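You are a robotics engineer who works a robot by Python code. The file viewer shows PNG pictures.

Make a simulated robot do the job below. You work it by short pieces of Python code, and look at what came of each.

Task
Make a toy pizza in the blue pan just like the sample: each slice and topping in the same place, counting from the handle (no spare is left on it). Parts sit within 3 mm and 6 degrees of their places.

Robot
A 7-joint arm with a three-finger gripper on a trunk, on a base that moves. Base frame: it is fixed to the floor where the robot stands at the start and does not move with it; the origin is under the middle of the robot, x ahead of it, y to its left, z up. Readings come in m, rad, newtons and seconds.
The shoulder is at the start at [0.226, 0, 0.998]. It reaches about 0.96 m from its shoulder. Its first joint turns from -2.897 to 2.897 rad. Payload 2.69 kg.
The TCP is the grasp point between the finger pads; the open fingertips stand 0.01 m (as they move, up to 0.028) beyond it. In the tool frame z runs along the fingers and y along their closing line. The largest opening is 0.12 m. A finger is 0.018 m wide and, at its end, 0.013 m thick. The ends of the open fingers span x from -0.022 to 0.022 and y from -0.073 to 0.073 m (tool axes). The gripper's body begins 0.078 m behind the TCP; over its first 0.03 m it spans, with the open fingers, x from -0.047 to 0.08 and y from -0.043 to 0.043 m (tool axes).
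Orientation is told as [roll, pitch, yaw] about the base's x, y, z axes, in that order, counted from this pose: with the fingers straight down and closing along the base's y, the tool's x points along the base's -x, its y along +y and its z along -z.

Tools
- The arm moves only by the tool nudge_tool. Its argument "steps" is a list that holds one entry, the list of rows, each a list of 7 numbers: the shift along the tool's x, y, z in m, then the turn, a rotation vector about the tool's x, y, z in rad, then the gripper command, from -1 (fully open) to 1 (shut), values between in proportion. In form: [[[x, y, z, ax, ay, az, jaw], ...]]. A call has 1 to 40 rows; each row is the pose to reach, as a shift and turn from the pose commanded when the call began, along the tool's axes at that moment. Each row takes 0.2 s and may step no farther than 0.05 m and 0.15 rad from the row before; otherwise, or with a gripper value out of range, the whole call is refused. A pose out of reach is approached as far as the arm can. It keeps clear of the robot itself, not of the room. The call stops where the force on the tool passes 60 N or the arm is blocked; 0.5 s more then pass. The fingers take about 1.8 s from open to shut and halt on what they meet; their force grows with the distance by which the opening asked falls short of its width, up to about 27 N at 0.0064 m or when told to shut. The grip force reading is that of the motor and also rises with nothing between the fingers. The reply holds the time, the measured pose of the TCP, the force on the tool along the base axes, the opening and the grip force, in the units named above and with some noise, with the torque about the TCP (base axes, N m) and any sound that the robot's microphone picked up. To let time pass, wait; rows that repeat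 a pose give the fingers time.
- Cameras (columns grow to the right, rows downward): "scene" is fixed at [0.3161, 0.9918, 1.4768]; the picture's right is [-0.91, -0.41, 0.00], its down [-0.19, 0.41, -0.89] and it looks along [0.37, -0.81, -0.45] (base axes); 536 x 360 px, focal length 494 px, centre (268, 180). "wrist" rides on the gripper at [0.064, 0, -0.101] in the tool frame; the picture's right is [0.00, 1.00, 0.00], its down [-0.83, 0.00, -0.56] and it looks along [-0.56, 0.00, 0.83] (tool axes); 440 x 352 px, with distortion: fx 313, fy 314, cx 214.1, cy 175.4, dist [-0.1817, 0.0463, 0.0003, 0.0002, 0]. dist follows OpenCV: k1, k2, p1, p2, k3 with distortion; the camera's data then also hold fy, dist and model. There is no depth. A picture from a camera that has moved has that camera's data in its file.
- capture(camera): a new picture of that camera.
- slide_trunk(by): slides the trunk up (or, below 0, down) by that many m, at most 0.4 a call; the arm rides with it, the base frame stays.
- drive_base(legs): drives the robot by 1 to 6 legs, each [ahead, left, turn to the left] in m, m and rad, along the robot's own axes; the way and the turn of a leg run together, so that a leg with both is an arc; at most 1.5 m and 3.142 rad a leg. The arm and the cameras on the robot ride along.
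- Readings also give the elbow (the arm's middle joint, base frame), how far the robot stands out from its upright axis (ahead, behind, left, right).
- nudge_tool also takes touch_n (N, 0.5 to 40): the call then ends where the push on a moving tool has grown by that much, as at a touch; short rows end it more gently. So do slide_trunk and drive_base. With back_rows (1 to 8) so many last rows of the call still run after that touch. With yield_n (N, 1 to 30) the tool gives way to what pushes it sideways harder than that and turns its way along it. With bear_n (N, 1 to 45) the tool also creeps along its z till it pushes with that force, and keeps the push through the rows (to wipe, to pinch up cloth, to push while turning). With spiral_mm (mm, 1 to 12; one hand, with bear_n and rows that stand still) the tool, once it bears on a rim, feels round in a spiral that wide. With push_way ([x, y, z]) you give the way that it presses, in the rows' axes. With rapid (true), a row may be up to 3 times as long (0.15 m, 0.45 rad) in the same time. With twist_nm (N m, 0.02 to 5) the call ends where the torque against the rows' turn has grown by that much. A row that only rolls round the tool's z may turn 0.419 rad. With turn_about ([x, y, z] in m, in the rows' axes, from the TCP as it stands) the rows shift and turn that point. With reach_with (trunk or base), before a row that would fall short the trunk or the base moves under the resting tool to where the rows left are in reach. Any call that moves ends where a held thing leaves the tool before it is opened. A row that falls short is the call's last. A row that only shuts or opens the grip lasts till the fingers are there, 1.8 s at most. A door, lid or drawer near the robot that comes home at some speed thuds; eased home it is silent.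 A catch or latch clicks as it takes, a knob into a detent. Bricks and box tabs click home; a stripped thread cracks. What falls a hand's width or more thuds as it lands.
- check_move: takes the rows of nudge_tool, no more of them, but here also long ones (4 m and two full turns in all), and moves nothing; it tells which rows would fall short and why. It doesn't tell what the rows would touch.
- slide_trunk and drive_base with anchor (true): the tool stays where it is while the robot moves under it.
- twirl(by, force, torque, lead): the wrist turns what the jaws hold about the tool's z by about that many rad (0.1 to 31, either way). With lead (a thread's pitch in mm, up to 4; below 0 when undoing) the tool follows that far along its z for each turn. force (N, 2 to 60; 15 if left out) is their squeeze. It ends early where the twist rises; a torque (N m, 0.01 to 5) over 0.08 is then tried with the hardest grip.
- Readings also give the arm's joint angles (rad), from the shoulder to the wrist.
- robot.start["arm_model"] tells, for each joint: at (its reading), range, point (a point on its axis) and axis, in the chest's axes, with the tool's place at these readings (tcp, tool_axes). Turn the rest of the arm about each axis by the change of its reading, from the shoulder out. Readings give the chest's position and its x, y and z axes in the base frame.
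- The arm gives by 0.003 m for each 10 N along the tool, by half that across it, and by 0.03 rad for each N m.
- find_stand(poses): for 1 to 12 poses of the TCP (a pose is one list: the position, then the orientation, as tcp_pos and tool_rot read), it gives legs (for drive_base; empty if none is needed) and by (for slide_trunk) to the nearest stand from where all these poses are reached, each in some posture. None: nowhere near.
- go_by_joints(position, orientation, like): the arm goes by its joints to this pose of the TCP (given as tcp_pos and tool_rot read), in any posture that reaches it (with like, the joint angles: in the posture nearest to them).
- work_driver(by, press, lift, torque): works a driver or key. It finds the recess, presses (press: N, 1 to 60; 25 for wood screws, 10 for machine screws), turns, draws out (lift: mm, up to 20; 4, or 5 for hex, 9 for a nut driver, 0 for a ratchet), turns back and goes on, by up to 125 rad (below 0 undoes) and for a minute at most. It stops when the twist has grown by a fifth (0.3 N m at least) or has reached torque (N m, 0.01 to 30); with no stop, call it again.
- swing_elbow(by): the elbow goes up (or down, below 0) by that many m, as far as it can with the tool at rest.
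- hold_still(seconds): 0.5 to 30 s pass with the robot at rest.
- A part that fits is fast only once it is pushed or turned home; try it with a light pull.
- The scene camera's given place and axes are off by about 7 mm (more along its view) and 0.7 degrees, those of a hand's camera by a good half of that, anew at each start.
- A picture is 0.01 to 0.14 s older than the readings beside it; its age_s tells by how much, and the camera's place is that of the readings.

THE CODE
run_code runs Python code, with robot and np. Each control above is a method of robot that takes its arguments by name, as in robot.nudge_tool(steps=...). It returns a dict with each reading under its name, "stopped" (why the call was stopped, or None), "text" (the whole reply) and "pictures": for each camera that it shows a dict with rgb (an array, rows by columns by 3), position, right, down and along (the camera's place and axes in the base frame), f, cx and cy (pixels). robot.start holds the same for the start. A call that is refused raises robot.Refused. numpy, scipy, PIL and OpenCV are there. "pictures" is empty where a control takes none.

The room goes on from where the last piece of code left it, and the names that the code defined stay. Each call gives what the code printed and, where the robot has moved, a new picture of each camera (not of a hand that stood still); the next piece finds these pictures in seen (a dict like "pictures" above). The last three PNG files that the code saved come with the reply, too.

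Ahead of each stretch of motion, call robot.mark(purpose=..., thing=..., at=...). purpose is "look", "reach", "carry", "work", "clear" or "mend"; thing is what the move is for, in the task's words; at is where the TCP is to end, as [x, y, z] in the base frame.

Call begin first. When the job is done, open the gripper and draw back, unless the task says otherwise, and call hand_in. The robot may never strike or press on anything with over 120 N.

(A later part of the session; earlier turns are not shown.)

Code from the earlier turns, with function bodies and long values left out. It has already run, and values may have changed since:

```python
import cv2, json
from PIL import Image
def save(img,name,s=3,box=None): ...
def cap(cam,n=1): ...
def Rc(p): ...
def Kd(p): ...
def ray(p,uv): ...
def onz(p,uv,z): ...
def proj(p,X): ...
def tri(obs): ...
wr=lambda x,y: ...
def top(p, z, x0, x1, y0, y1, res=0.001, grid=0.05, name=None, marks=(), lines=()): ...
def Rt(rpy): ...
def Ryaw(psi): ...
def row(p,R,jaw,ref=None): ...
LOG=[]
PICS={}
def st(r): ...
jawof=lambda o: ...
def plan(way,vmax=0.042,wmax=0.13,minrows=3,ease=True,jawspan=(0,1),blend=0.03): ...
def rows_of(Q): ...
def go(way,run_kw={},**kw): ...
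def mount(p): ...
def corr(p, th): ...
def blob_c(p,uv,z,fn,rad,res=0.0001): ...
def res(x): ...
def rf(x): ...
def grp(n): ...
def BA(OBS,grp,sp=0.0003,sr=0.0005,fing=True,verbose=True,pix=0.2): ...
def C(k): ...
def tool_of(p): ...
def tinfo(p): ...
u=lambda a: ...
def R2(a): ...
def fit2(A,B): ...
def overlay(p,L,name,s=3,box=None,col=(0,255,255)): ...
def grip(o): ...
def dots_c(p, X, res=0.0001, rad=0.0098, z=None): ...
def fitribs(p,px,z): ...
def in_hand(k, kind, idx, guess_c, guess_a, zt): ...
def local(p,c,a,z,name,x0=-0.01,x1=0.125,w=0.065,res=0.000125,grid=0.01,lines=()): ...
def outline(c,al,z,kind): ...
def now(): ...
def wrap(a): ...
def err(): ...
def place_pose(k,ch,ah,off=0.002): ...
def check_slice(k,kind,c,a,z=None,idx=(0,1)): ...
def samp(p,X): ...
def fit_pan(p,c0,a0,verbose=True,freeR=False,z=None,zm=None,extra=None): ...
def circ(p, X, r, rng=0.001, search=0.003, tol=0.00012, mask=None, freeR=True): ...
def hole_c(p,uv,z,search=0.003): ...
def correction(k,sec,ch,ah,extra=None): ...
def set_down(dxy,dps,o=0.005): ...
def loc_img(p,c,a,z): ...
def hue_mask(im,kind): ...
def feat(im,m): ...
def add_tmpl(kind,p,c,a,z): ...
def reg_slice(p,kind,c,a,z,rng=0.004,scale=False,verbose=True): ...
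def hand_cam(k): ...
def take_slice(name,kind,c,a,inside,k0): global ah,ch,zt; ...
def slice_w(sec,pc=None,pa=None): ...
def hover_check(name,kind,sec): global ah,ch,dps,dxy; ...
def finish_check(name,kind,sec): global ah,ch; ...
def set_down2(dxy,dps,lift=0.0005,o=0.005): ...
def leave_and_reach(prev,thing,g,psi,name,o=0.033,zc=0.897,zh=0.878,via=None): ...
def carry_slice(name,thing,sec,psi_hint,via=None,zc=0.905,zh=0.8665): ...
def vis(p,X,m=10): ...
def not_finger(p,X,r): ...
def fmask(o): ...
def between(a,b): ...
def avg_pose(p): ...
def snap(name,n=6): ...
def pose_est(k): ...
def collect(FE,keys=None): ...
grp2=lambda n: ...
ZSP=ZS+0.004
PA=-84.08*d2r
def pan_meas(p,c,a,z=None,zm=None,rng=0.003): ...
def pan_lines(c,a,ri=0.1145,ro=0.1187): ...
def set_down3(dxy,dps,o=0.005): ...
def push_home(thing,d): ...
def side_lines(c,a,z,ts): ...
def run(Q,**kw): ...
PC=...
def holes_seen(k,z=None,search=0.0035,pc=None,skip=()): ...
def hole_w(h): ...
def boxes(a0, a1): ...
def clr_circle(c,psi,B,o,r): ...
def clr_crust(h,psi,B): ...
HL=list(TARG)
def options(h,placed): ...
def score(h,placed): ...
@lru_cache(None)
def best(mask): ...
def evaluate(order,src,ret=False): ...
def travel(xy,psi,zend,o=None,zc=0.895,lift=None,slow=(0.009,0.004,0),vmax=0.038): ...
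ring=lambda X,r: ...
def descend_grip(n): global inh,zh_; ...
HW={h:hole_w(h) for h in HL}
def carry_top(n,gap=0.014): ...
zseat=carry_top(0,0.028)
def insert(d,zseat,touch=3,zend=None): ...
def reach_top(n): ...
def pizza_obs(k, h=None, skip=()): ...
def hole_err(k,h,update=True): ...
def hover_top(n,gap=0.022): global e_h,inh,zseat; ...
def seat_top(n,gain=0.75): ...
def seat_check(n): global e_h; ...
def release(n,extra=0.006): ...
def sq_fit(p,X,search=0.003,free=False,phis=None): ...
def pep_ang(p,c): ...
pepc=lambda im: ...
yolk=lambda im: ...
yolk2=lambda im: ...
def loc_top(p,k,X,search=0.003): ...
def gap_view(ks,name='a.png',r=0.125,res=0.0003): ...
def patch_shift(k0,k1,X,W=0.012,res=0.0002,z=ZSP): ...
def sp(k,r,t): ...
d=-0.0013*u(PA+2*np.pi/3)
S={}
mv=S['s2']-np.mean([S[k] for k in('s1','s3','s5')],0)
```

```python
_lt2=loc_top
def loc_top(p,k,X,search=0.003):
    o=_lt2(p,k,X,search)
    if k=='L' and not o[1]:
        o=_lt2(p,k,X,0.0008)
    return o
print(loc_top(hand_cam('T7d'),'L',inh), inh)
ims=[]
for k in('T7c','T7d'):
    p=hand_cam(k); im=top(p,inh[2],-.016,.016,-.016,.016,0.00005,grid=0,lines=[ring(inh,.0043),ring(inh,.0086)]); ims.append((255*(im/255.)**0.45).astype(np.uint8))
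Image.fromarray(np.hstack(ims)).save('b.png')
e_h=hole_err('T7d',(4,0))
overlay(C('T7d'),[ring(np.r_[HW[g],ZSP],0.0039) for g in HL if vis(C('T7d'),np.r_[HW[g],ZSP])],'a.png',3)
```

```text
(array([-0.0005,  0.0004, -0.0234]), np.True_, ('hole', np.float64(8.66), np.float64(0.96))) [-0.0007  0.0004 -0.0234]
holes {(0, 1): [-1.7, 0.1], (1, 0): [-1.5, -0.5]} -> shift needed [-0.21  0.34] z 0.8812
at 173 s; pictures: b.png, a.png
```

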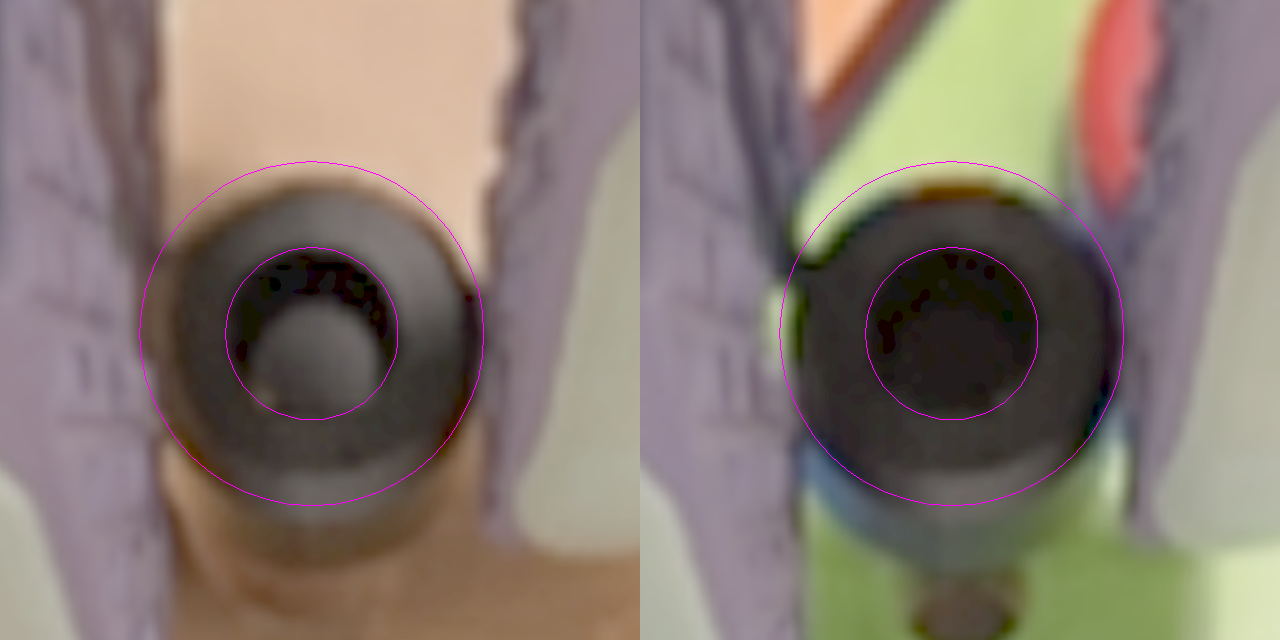

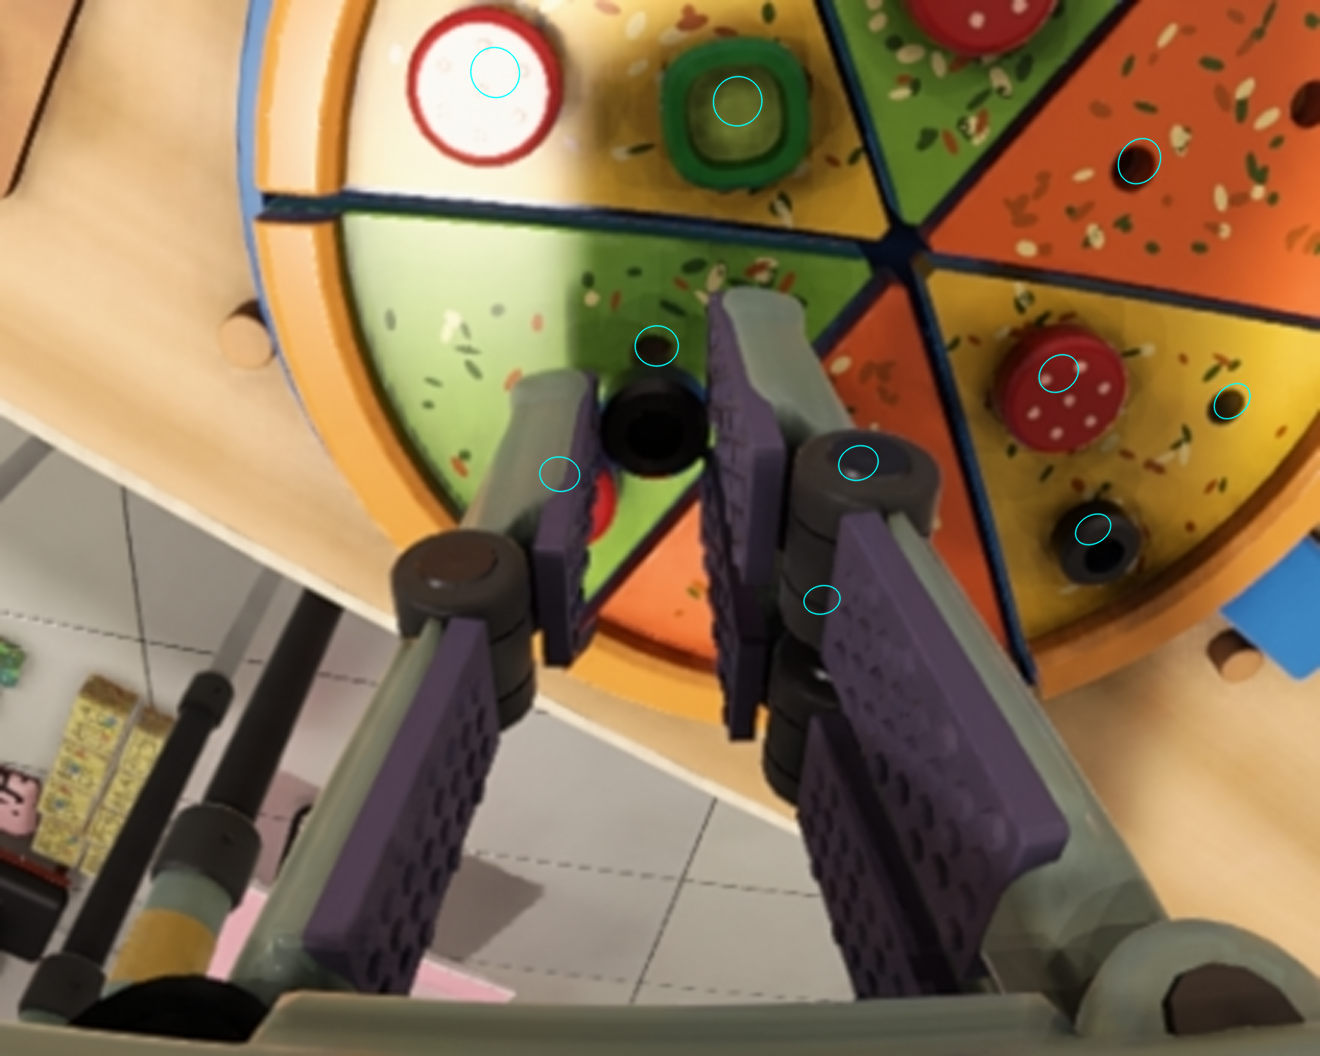

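```python
inh=loc_top(hand_cam('T7d'),'L',inh)[0]
ok=seat_top(7); print(ok)
if ok:
    push_home('green slice',-0.0024*u(PA+4*np.pi/3)); snap('T7g')
    S={}
    for nm,X in [('s4',sp(4,.07,-.02)),('s3',sp(3,.06,.012)),('s1',sp(1,.04,0)),('s0',sp(0,.06,.012))]:
        try:
            s,cc=patch_shift('T7e','T7g',X,W=0.01); S[nm]=s; print(nm,np.round(R2(-(PA+4*np.pi/3))@s*1e3,2),round(cc,2))
        except Exception as e: print(nm,e)
    gap_view(['T7e','T7g'])
```

```text
t 175.4 p [ 0.6785 -0.0631  0.8595] cmd [ 0.6798 -0.0631  0.8595] -138.0 F [0.1, 0.9, -0.1] T [-0.04, 0.02, 0.02] open 0.0171 ff 15.6 q [1.487, 1.695, -1.285, 2.393, -1.276, 1.669, 0.208]
    ["stopped in row 9: the force on the tool changed by as much as was asked; the commanded pose now lies on the row's line, as far along as the tool got"]
above seat mm 0.6
in hand [ -0.42   0.28 -23.38] True ('hole', np.float64(8.67), np.float64(0.93))
holes {(0, 1): [-1.0, 0.0], (1, 0): [-0.9, -0.1]} -> shift needed [0.16 0.09] z 0.8599
True
t 176.0 p [ 0.6803 -0.0646  0.861 ] cmd [ 0.682  -0.0641  0.8595] -138.0 F [0.0, 0.0, -0.5] T [0.0, 0.0, 0.03] open 0.0171 ff 15.6 q [1.484, 1.695, -1.286, 2.386, -1.278, 1.67, 0.202]
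s4 [-1.61  0.6 ] 0.94
s3 [-0.13  0.54] 0.96
s1 [-0.66  0.95] 0.99
s0 [-0.61  1.12] 0.95
at 176 s; pictures: scene, wrist, b.png, a.png
```

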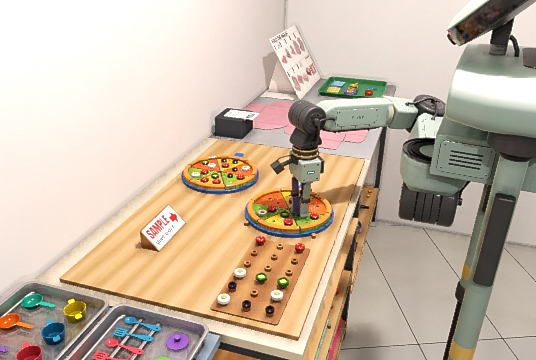

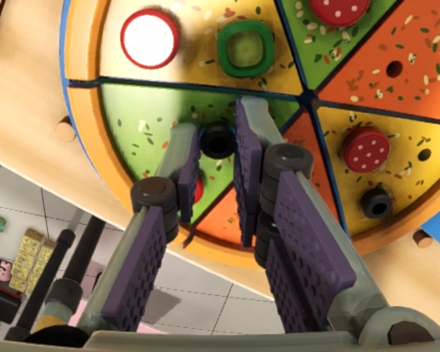

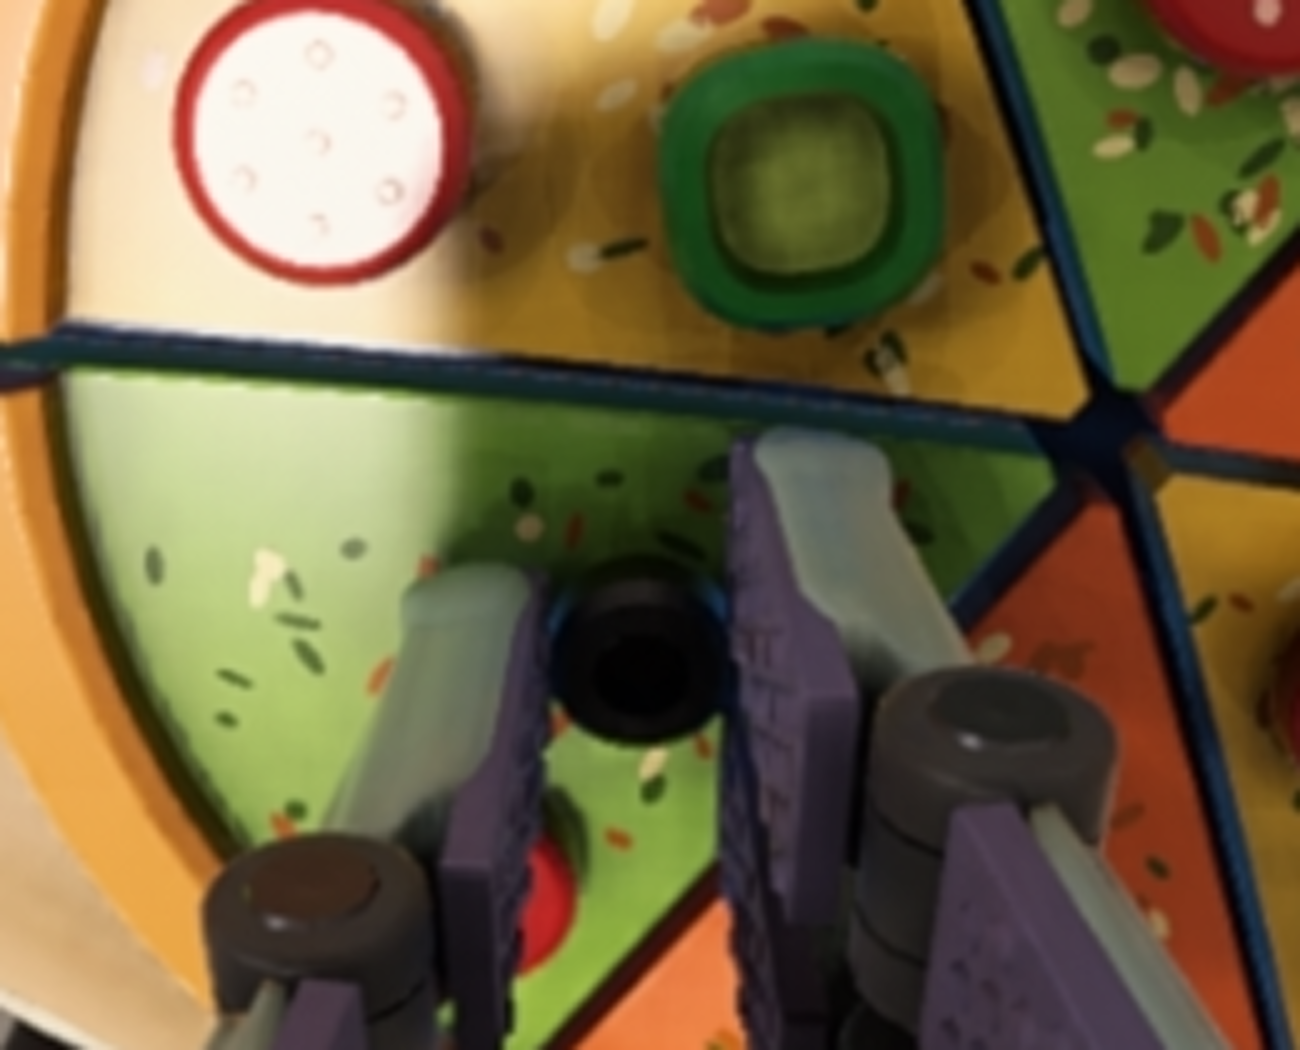

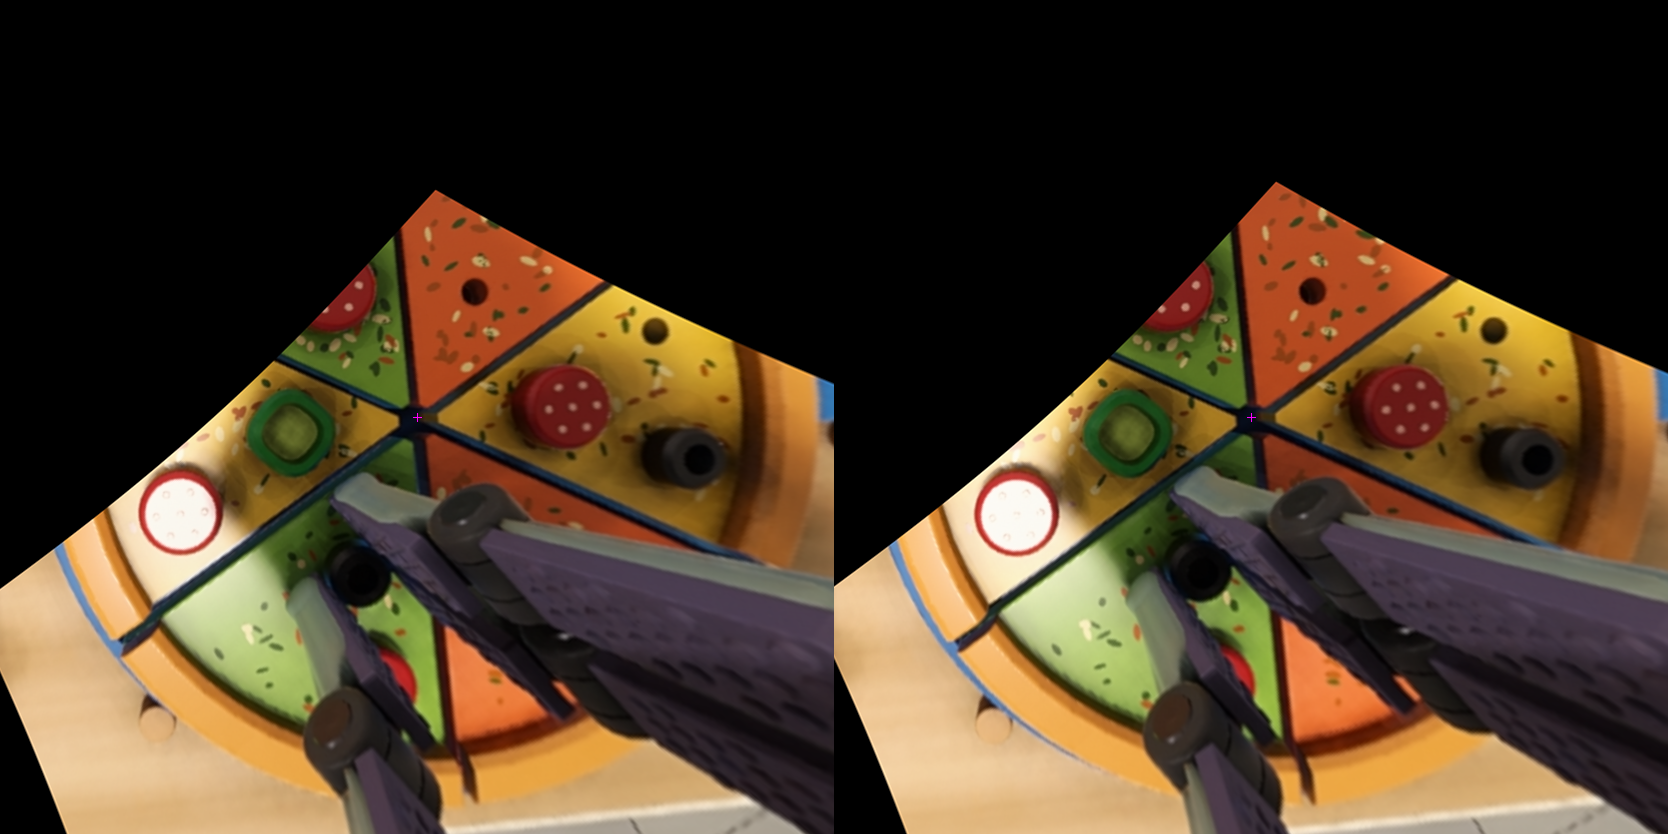

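```python
mv=-0.0014*u(PA+4*np.pi/3)
for g in HL:
    if g[0]==4: HW[g]=HW[g]+mv
if release(7):
    reach_top(8)
    if descend_grip(8): print(hover_top(8))
Image.fromarray(np.hstack([cv2.resize(PICS[k]['rgb'][60:220,130:310],None,fx=3,fy=3,interpolation=cv2.INTER_CUBIC) for k in('T7f','T8a','T8c') if k in PICS])).save('b.png')
```

```text
t 176.6 p [ 0.6804 -0.0646  0.861 ] cmd [ 0.682  -0.0641  0.8595] -138.0 F [-0.2, 0.6, -0.2] T [-0.01, 0.0, 0.0] open 0.0231 ff 0.1 q [1.484, 1.695, -1.286, 2.386, -1.278, 1.67, 0.202]
    ['mean force: [-0.07, -0.03, -0.17]']
after release moved [-0.04 -0.09] True ('hole', np.float64(8.61), np.float64(0.93))
t 179.9 p [0.6147 0.2543 0.8742] cmd [0.615  0.2531 0.873 ] -114.0 F [-0.1, -0.6, -0.2] T [-0.01, 0.02, 0.01] open 0.0331 ff 0.1 q [0.45, 1.859, -1.33, 2.321, -1.199, 1.543, 0.752]
top [0.6144 0.2533 0.831 ] True ('yolk', np.float64(11.5), 'rim', [-0.09, -0.18], np.float64(0.68)) corr [-0.3  0.1]
t 180.9 p [0.6146 0.253  0.8552] cmd [0.6147 0.2532 0.8553] -114.0 F [0.2, 0.8, -0.9] T [0.01, 0.02, -0.02] open 0.0331 ff 0.1 q [0.449, 1.843, -1.374, 2.339, -1.239, 1.518, 0.761]
at grip True ('yolk', np.float64(11.54), 'rim', [-0.09, -0.22], np.float64(0.74)) off [-0.8 -0.2]
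t 181.7 p [0.6147 0.253  0.8551] cmd [0.6147 0.2532 0.8553] -114.0 F [-0.4, 0.1, 0.6] T [-0.02, 0.01, -0.01] open 0.0237 ff 15.5 q [0.449, 1.843, -1.374, 2.339, -1.239, 1.517, 0.761]
    ['mean force: [-0.34, 0.28, 0.05]']
in hand [ -0.91   0.19 -24.33] True ('yolk', np.float64(11.58), 'rim', [0.2, -0.07], np.float64(0.69))
t 185.4 p [ 0.6602 -0.1288  0.8814] cmd [ 0.6611 -0.1293  0.8802] -128.0 F [0.1, -1.4, -0.3] T [0.05, -0.01, 0.01] open 0.0232 ff 14.9 q [1.684, 1.71, -1.234, 2.347, -1.23, 1.709, -0.201]
in hand [ -0.98   0.17 -24.33] True ('yolk', np.float64(11.89), 'rim', [-0.54, 0.11], np.float64(0.62))
holes {(0, 1): [-0.9, -0.1], (5, 0): [-1.2, -0.2]} -> shift needed [-0.52  0.23] z 0.881
True
at 185 s; pictures: scene, wrist, a.png, b.png
```

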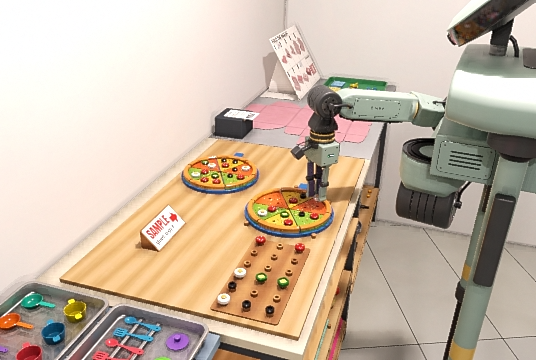

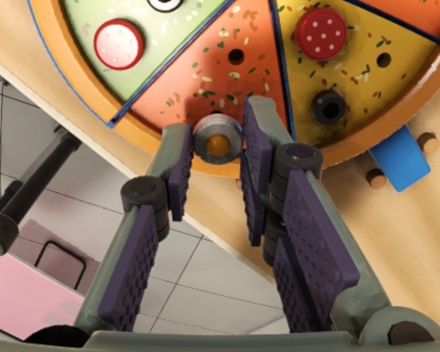

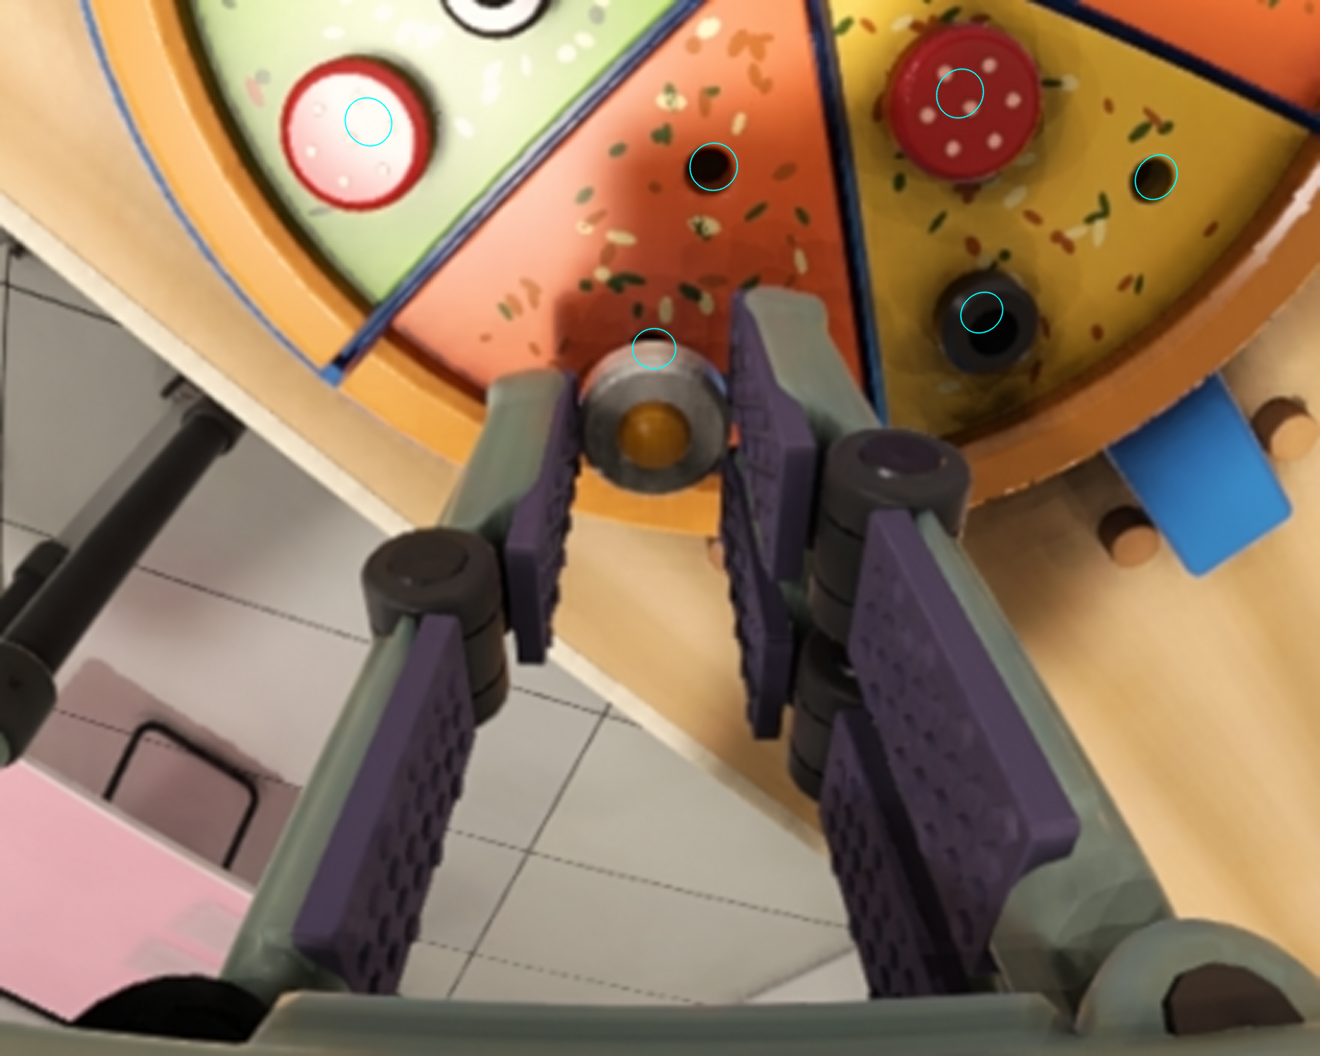

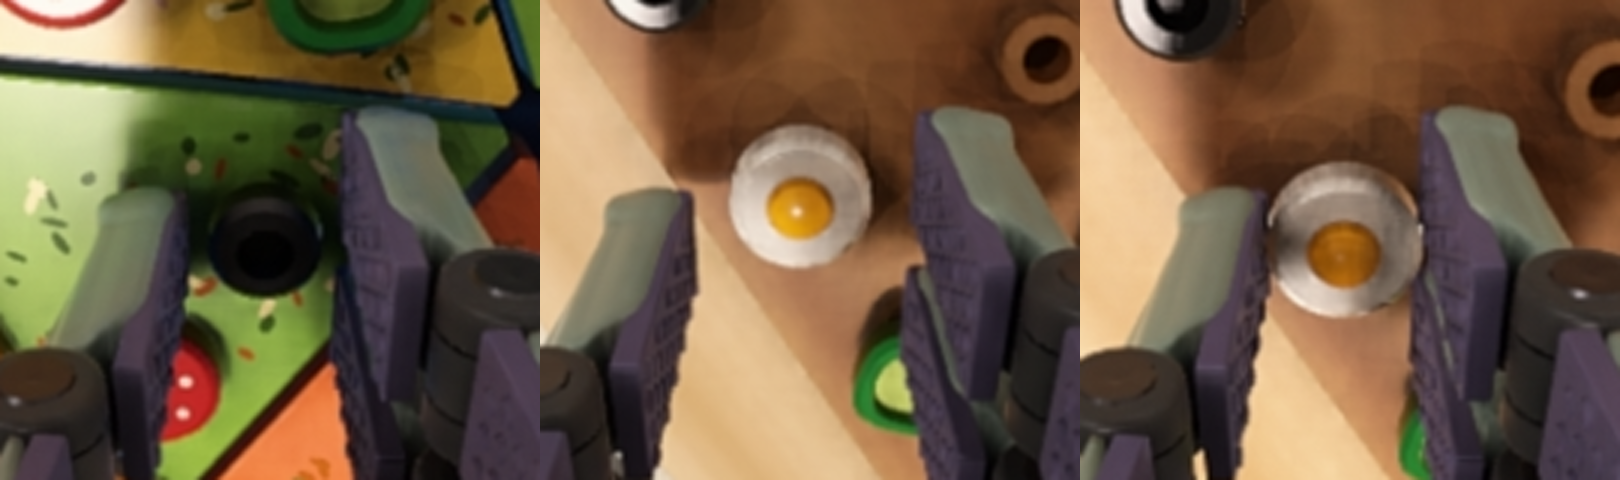

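```python
print(seat_top(8)); print(zseat)
```

```text
t 187.5 p [ 0.6599 -0.1292  0.8643] cmd [ 0.6607 -0.1291  0.8643] -128.0 F [-0.1, -0.6, -1.0] T [0.04, 0.0, -0.05] open 0.0232 ff 14.8 q [1.686, 1.689, -1.279, 2.368, -1.276, 1.686, -0.195]
    ["stopped in row 8: the force on the tool changed by as much as was asked; the commanded pose now lies on the row's line, as far along as the tool got"]
above seat mm 5.3
in hand [ -0.91   0.14 -24.33] True ('yolk', np.float64(11.38), 'rim', [0.02, -0.03], np.float64(0.62))
holes {(0, 1): [0.2, -1.7], (5, 0): [-0.4, -1.5]} -> shift needed [-0.61 -0.91] z 0.8635
False
0.8582345517711488
at 187 s; pictures: scene, wrist, b.png
```

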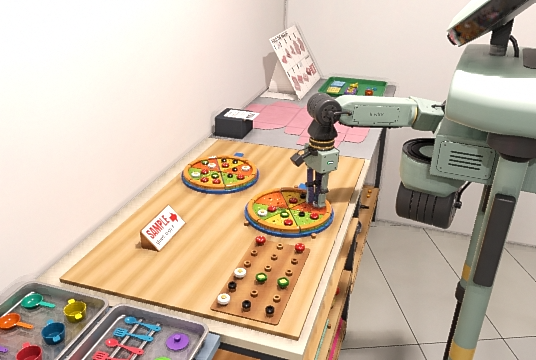

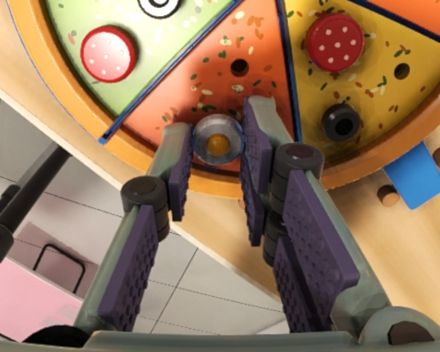

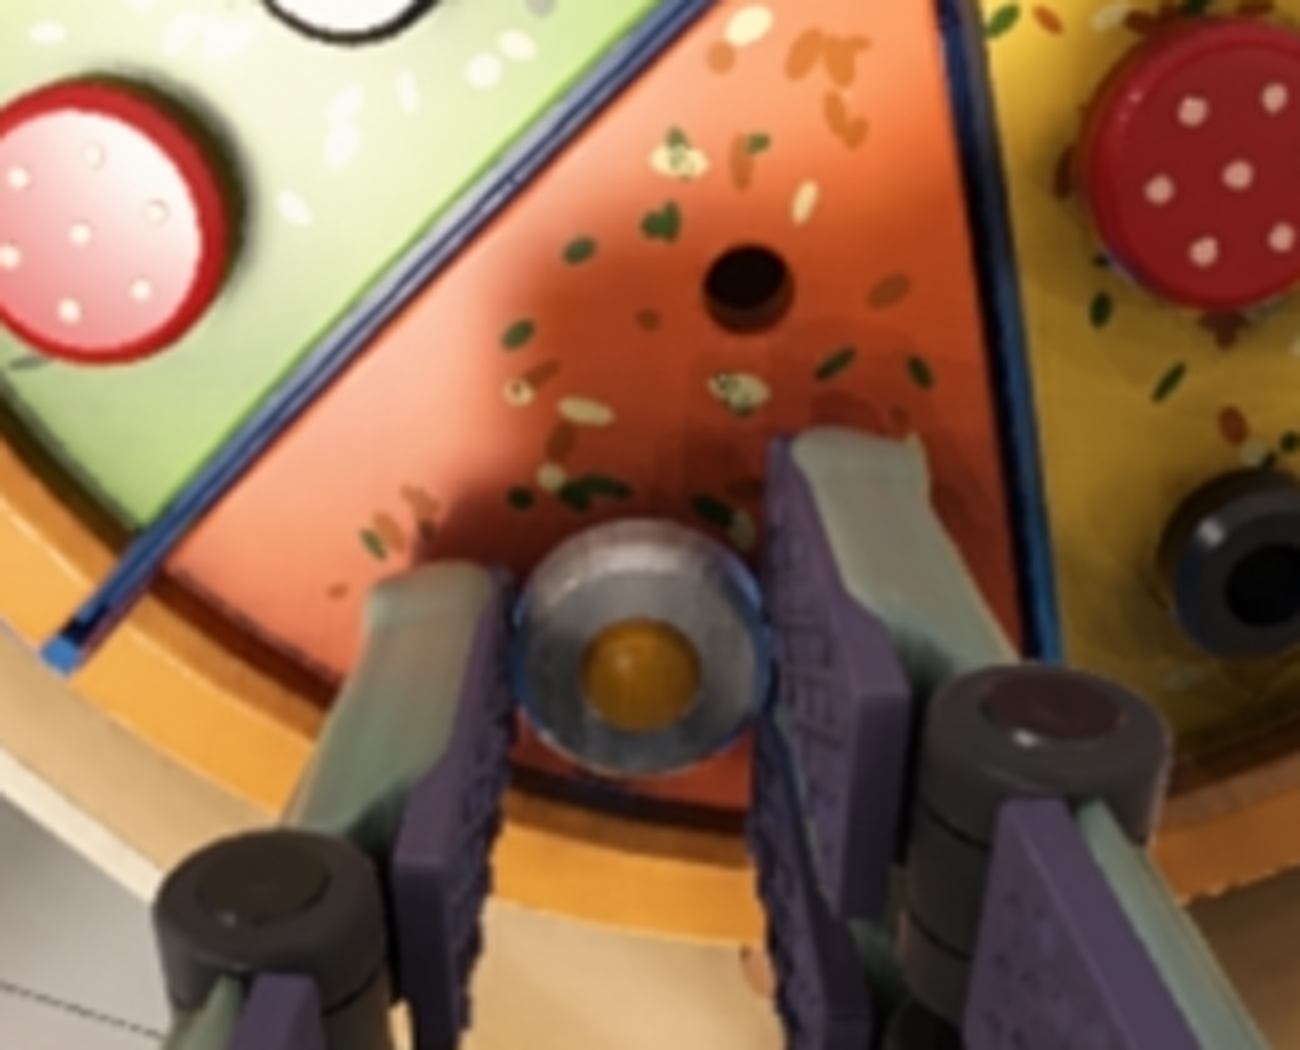

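```python
for r in LOG:
    if r['time_s']>88: print(r['time_s'],r['tcp_pos'],r['opening'],r['ft_force'],r['wrist_torque'],(r['stopped'] or '')[:18])
c=robot.capture(camera='wrist'); print([k for k in c])
```

```text
88.2 [0.7334, -0.1854, 0.8577] 0.026 [0.3, 0.5, -0.1] [0.02, 0.0, 0.01] 
91.2 [0.628, 0.1192, 0.8731] 0.026 [0.5, -0.3, 0.8] [0.01, 0.0, -0.03] 
92.4 [0.6287, 0.1191, 0.8572] 0.026 [-0.2, 0.2, 0.6] [-0.01, 0.02, 0.01] 
93.6 [0.6285, 0.1191, 0.8571] 0.0171 [-0.3, 0.7, 0.1] [-0.03, -0.03, 0.02] 
97.1 [0.7116, -0.158, 0.8873] 0.0171 [0.1, 0.0, 0.0] [-0.01, 0.02, 0.02] 
99.8 [0.7122, -0.1578, 0.8597] 0.0171 [-0.9, 0.2, 1.4] [0.02, -0.03, -0.03] stopped in row 10:
100.7 [0.7122, -0.1578, 0.8596] 0.0233 [0.9, -0.2, -0.3] [-0.03, 0.03, 0.01] 
103.7 [0.723, 0.1285, 0.8742] 0.0331 [-0.4, 0.0, 1.1] [0.0, 0.02, 0.0] 
104.6 [0.7238, 0.1288, 0.856] 0.0331 [0.5, 0.0, 0.1] [0.01, -0.03, -0.01] 
105.8 [0.7237, 0.1289, 0.8561] 0.0235 [-2.1, -0.7, 0.7] [0.0, 0.08, -0.02] 
108.5 [0.6976, -0.0125, 0.8822] 0.0235 [-0.2, -0.4, 0.4] [0.04, 0.0, -0.02] 
110.9 [0.6972, -0.0125, 0.86] 0.0235 [0.0, -0.2, 0.5] [-0.01, -0.04, 0.01] stopped in row 9: 
111.4 [0.6972, -0.0125, 0.86] 0.0298 [1.3, 0.2, 0.0] [-0.04, 0.01, -0.02] 
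113.8 [0.6706, 0.1677, 0.8725] 0.0328 [0.5, 0.1, 0.5] [0.02, 0.01, 0.02] 
114.8 [0.6707, 0.1696, 0.8567] 0.0328 [-0.2, -0.4, 1.1] [-0.03, 0.02, 0.02] 
115.6 [0.6707, 0.1696, 0.8566] 0.0235 [0.4, -0.1, -0.2] [0.01, 0.01, 0.03] 
118.9 [0.7277, -0.1223, 0.8813] 0.0235 [-0.8, -0.3, -0.3] [-0.01, -0.01, 0.0] 
121.5 [0.7272, -0.1202, 0.8601] 0.0235 [0.3, 0.4, 1.3] [-0.02, -0.03, 0.04] stopped in row 9: 
122.0 [0.7272, -0.1202, 0.86] 0.0296 [0.5, 0.0, -0.7] [0.02, -0.02, -0.01] 
124.9 [0.6769, 0.1248, 0.8718] 0.0329 [-0.3, 0.4, -0.3] [-0.04, -0.01, 0.02] 
125.8 [0.6744, 0.1235, 0.857] 0.0329 [1.2, -0.2, 0.0] [0.0, 0.03, -0.05] 
127.0 [0.6744, 0.1234, 0.8571] 0.0233 [-0.7, 0.3, -0.6] [0.01, 0.0, -0.01] 
129.7 [0.6469, -0.0693, 0.8813] 0.0233 [0.4, -1.0, 0.2] [0.0, 0.0, 0.0] 
131.9 [0.646, -0.0687, 0.8622] 0.0233 [-0.5, -0.2, 0.2] [0.02, 0.01, 0.01] stopped in row 9: 
132.6 [0.646, -0.0687, 0.8621] 0.0294 [-0.3, 0.0, -0.8] [0.05, 0.01, -0.01] 
135.2 [0.6224, 0.1637, 0.8733] 0.0336 [0.5, -0.3, 0.6] [-0.01, 0.03, 0.02] 
136.1 [0.6232, 0.1645, 0.8563] 0.0336 [-0.6, 0.2, 0.3] [0.02, -0.05, -0.01] 
137.0 [0.6232, 0.1645, 0.8564] 0.0239 [-0.7, -0.3, -0.5] [0.0, -0.01, 0.03] 
139.9 [0.7191, -0.0442, 0.8792] 0.0239 [0.0, 0.4, 0.0] [0.03, 0.0, -0.02] 
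142.3 [0.7205, -0.0428, 0.8609] 0.0239 [-0.7, 0.8, 1.2] [0.01, 0.0, 0.0] stopped in row 9: 
142.9 [0.7205, -0.0428, 0.8609] 0.03 [0.2, -0.1, -0.6] [0.03, 0.0, 0.02] 
146.0 [0.6611, 0.2581, 0.8709] 0.0329 [0.6, 0.1, 0.1] [0.03, 0.02, 0.0] 
147.0 [0.6614, 0.258, 0.8565] 0.0329 [-0.2, 0.1, 0.3] [0.02, 0.0, 0.0] 
148.1 [0.6614, 0.258, 0.8565] 0.0237 [0.1, 0.4, -1.1] [0.0, 0.0, -0.01] 
151.4 [0.7742, -0.0253, 0.8804] 0.0237 [0.4, -0.1, 1.1] [0.01, 0.02, 0.0] 
153.6 [0.7745, -0.0246, 0.8624] 0.0237 [-0.9, 0.1, 0.6] [0.0, 0.02, 0.01] stopped in row 8: 
154.2 [0.7745, -0.0246, 0.8624] 0.0289 [-0.1, 0.1, -0.3] [0.02, 0.0, 0.01] 
156.6 [0.7186, 0.1746, 0.8738] 0.0327 [0.0, -0.2, 0.2] [0.0, -0.02, 0.0] 
157.8 [0.7187, 0.1735, 0.8567] 0.0327 [0.3, 0.0, 0.4] [-0.04, 0.02, -0.04] 
158.6 [0.7187, 0.1736, 0.8566] 0.0234 [0.4, 0.1, -0.4] [0.03, 0.05, -0.03] 
161.6 [0.7616, -0.0563, 0.8808] 0.0234 [0.5, 0.0, 0.1] [0.02, -0.04, 0.01] 
164.1 [0.7619, -0.0543, 0.8592] 0.0234 [-0.6, 0.6, -0.5] [0.03, -0.01, 0.01] stopped in row 9: 
164.6 [0.7618, -0.0556, 0.8595] 0.0234 [-0.1, 0.0, -0.1] [-0.01, -0.03, 0.02] 
165.1 [0.7601, -0.0545, 0.8595] 0.0234 [-0.2, -0.1, 0.3] [0.02, -0.02, 0.01] 
165.7 [0.7598, -0.0547, 0.8595] 0.0291 [0.7, -0.4, 0.1] [-0.03, -0.02, 0.03] 
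168.2 [0.6813, 0.0798, 0.8729] 0.0291 [-0.5, -0.7, 0.6] [-0.01, -0.02, 0.04] 
169.2 [0.6808, 0.0799, 0.8564] 0.0291 [0.3, -0.6, 0.6] [0.0, 0.01, 0.0] 
170.4 [0.6808, 0.08, 0.8563] 0.0171 [0.6, -0.2, 0.4] [-0.03, 0.0, 0.01] 
173.0 [0.6777, -0.0636, 0.8811] 0.0171 [1.0, -0.6, -1.1] [0.0, -0.03, 0.02] 
175.4 [0.6785, -0.0631, 0.8595] 0.0171 [0.1, 0.9, -0.1] [-0.04, 0.02, 0.02] stopped in row 9: 
176.0 [0.6803, -0.0646, 0.861] 0.0171 [0.0, 0.0, -0.5] [0.0, 0.0, 0.03] 
176.6 [0.6804, -0.0646, 0.861] 0.0231 [-0.2, 0.6, -0.2] [-0.01, 0.0, 0.0] 
179.9 [0.6147, 0.2543, 0.8742] 0.0331 [-0.1, -0.6, -0.2] [-0.01, 0.02, 0.01] 
180.9 [0.6146, 0.253, 0.8552] 0.0331 [0.2, 0.8, -0.9] [0.01, 0.02, -0.02] 
181.7 [0.6147, 0.253, 0.8551] 0.0237 [-0.4, 0.1, 0.6] [-0.02, 0.01, -0.01] 
185.4 [0.6602, -0.1288, 0.8814] 0.0232 [0.1, -1.4, -0.3] [0.05, -0.01, 0.01] 
187.5 [0.6599, -0.1292, 0.8643] 0.0232 [-0.1, -0.6, -1.0] [0.04, 0.0, -0.05] stopped in row 8: 
['stopped', 'text', 'taken', 'pictures']
at 187 s; pictures: none, as the robot has not moved
```

```python
print(release(8,extra=0.0045))
Image.fromarray(np.hstack([cv2.resize(PICS[k]['rgb'][60:220,130:310],None,fx=4,fy=4,interpolation=cv2.INTER_CUBIC) for k in('T8e','T8f') if k in PICS])).save('a.png')
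p=C('T8f'); hs=pizza_obs('T8f'); com=np.mean([o[0][:2]-HW[g] for g,o in hs.items()],0)
E=loc_top(p,'E',np.r_[HW[(5,1)]+com,ZSP+.007]); print(list(hs),com,'egg vs hole, if flat',(E[0][:2]-com-HW[(5,1)])*1e3,E[1:])
```

```text
t 188.0 p [ 0.6599 -0.1292  0.8644] cmd [ 0.6607 -0.1291  0.8643] -128.0 F [0.9, 0.1, 0.1] T [0.0, 0.02, -0.02] open 0.0277 ff 0.0 q [1.686, 1.689, -1.279, 2.368, -1.276, 1.686, -0.195]
    ['mean force: [0.11, 0.24, -0.12]']
after release moved [-1.41  0.05] True ('yolk', np.float64(11.07), 'rim', [0.14, 0.09], np.float64(0.83))
True
[(0, 1), (5, 0)] [-0.0001 -0.0017] egg vs hole, if flat [-0.3965 -0.0274] (np.True_, ('yolk', np.float64(11.54), 'rim', [0.02, -0.14], np.float64(0.79)))
at 188 s; pictures: scene, wrist, a.png
```

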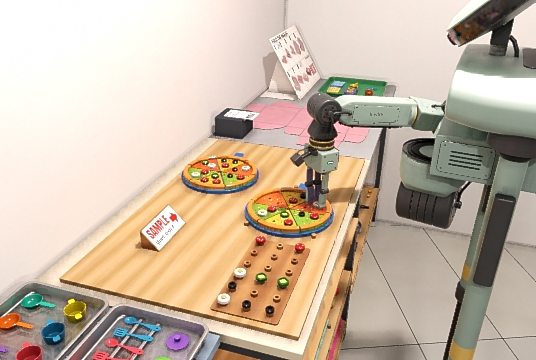

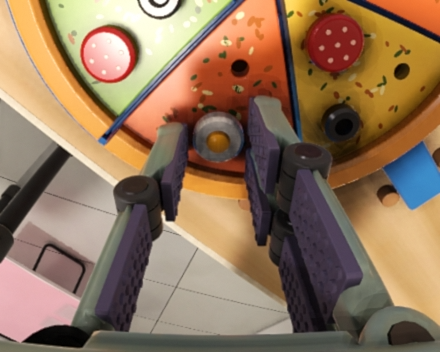

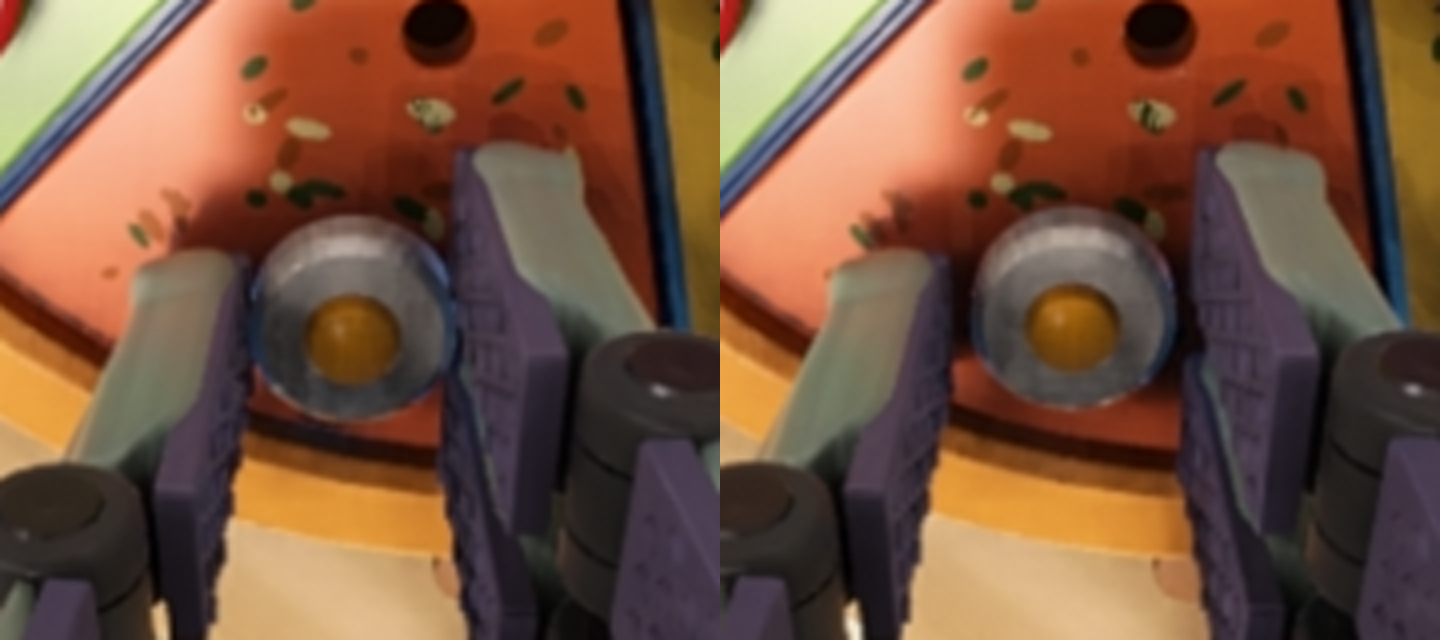

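```python
reach_top(9)
if descend_grip(9): print(hover_top(9))
Image.fromarray(np.hstack([cv2.resize(PICS[k]['rgb'][60:220,130:310],None,fx=3,fy=3,interpolation=cv2.INTER_CUBIC) for k in('T9a','T9c','T9d') if k in PICS])).save('b.png')
```

```text
t 190.7 p [0.7292 0.0846 0.8719] cmd [0.7295 0.0843 0.873 ] -120.0 F [0.0, -0.9, 0.5] T [0.0, 0.01, -0.03] open 0.0328 ff 0.1 q [1.005, 1.878, -1.372, 2.248, -1.211, 1.529, 0.223]
top [0.7277 0.0838 0.832 ] True ('dots', np.float64(36.0), np.float64(6.8), np.float64(56.6)) corr [-0.5 -0.1]
t 191.7 p [0.729  0.0835 0.8561] cmd [0.7291 0.0842 0.8567] -120.0 F [0.6, 0.9, 0.2] T [-0.02, -0.01, 0.04] open 0.0328 ff 0.1 q [1.002, 1.862, -1.408, 2.264, -1.248, 1.506, 0.232]
at grip True ('dots', np.float64(35.8), np.float64(6.76), np.float64(46.7)) off [ 0.2 -0.3]
t 192.9 p [0.7284 0.0848 0.8559] cmd [0.7291 0.0842 0.8567] -120.0 F [-0.9, -0.3, -0.1] T [0.02, 0.02, 0.01] open 0.0235 ff 15.5 q [1.002, 1.861, -1.41, 2.264, -1.25, 1.504, 0.232]
    ['mean force: [-0.08, 0.18, -0.25]']
in hand [  0.83   0.2  -23.94] True ('dots', np.float64(36.3), np.float64(6.91), np.float64(37.4))
t 195.0 p [ 0.7366 -0.0067  0.8803] cmd [ 0.7365 -0.0075  0.8808] -120.0 F [0.9, -1.4, -1.0] T [-0.02, -0.02, 0.0] open 0.0235 ff 15.4 q [1.246, 1.819, -1.326, 2.234, -1.229, 1.602, -0.019]
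in hand [  0.8    0.22 -23.94] True ('dots', np.float64(36.4), np.float64(6.91), np.float64(28.7))
no holes
False
at 195 s; pictures: scene, wrist, a.png, b.png
```

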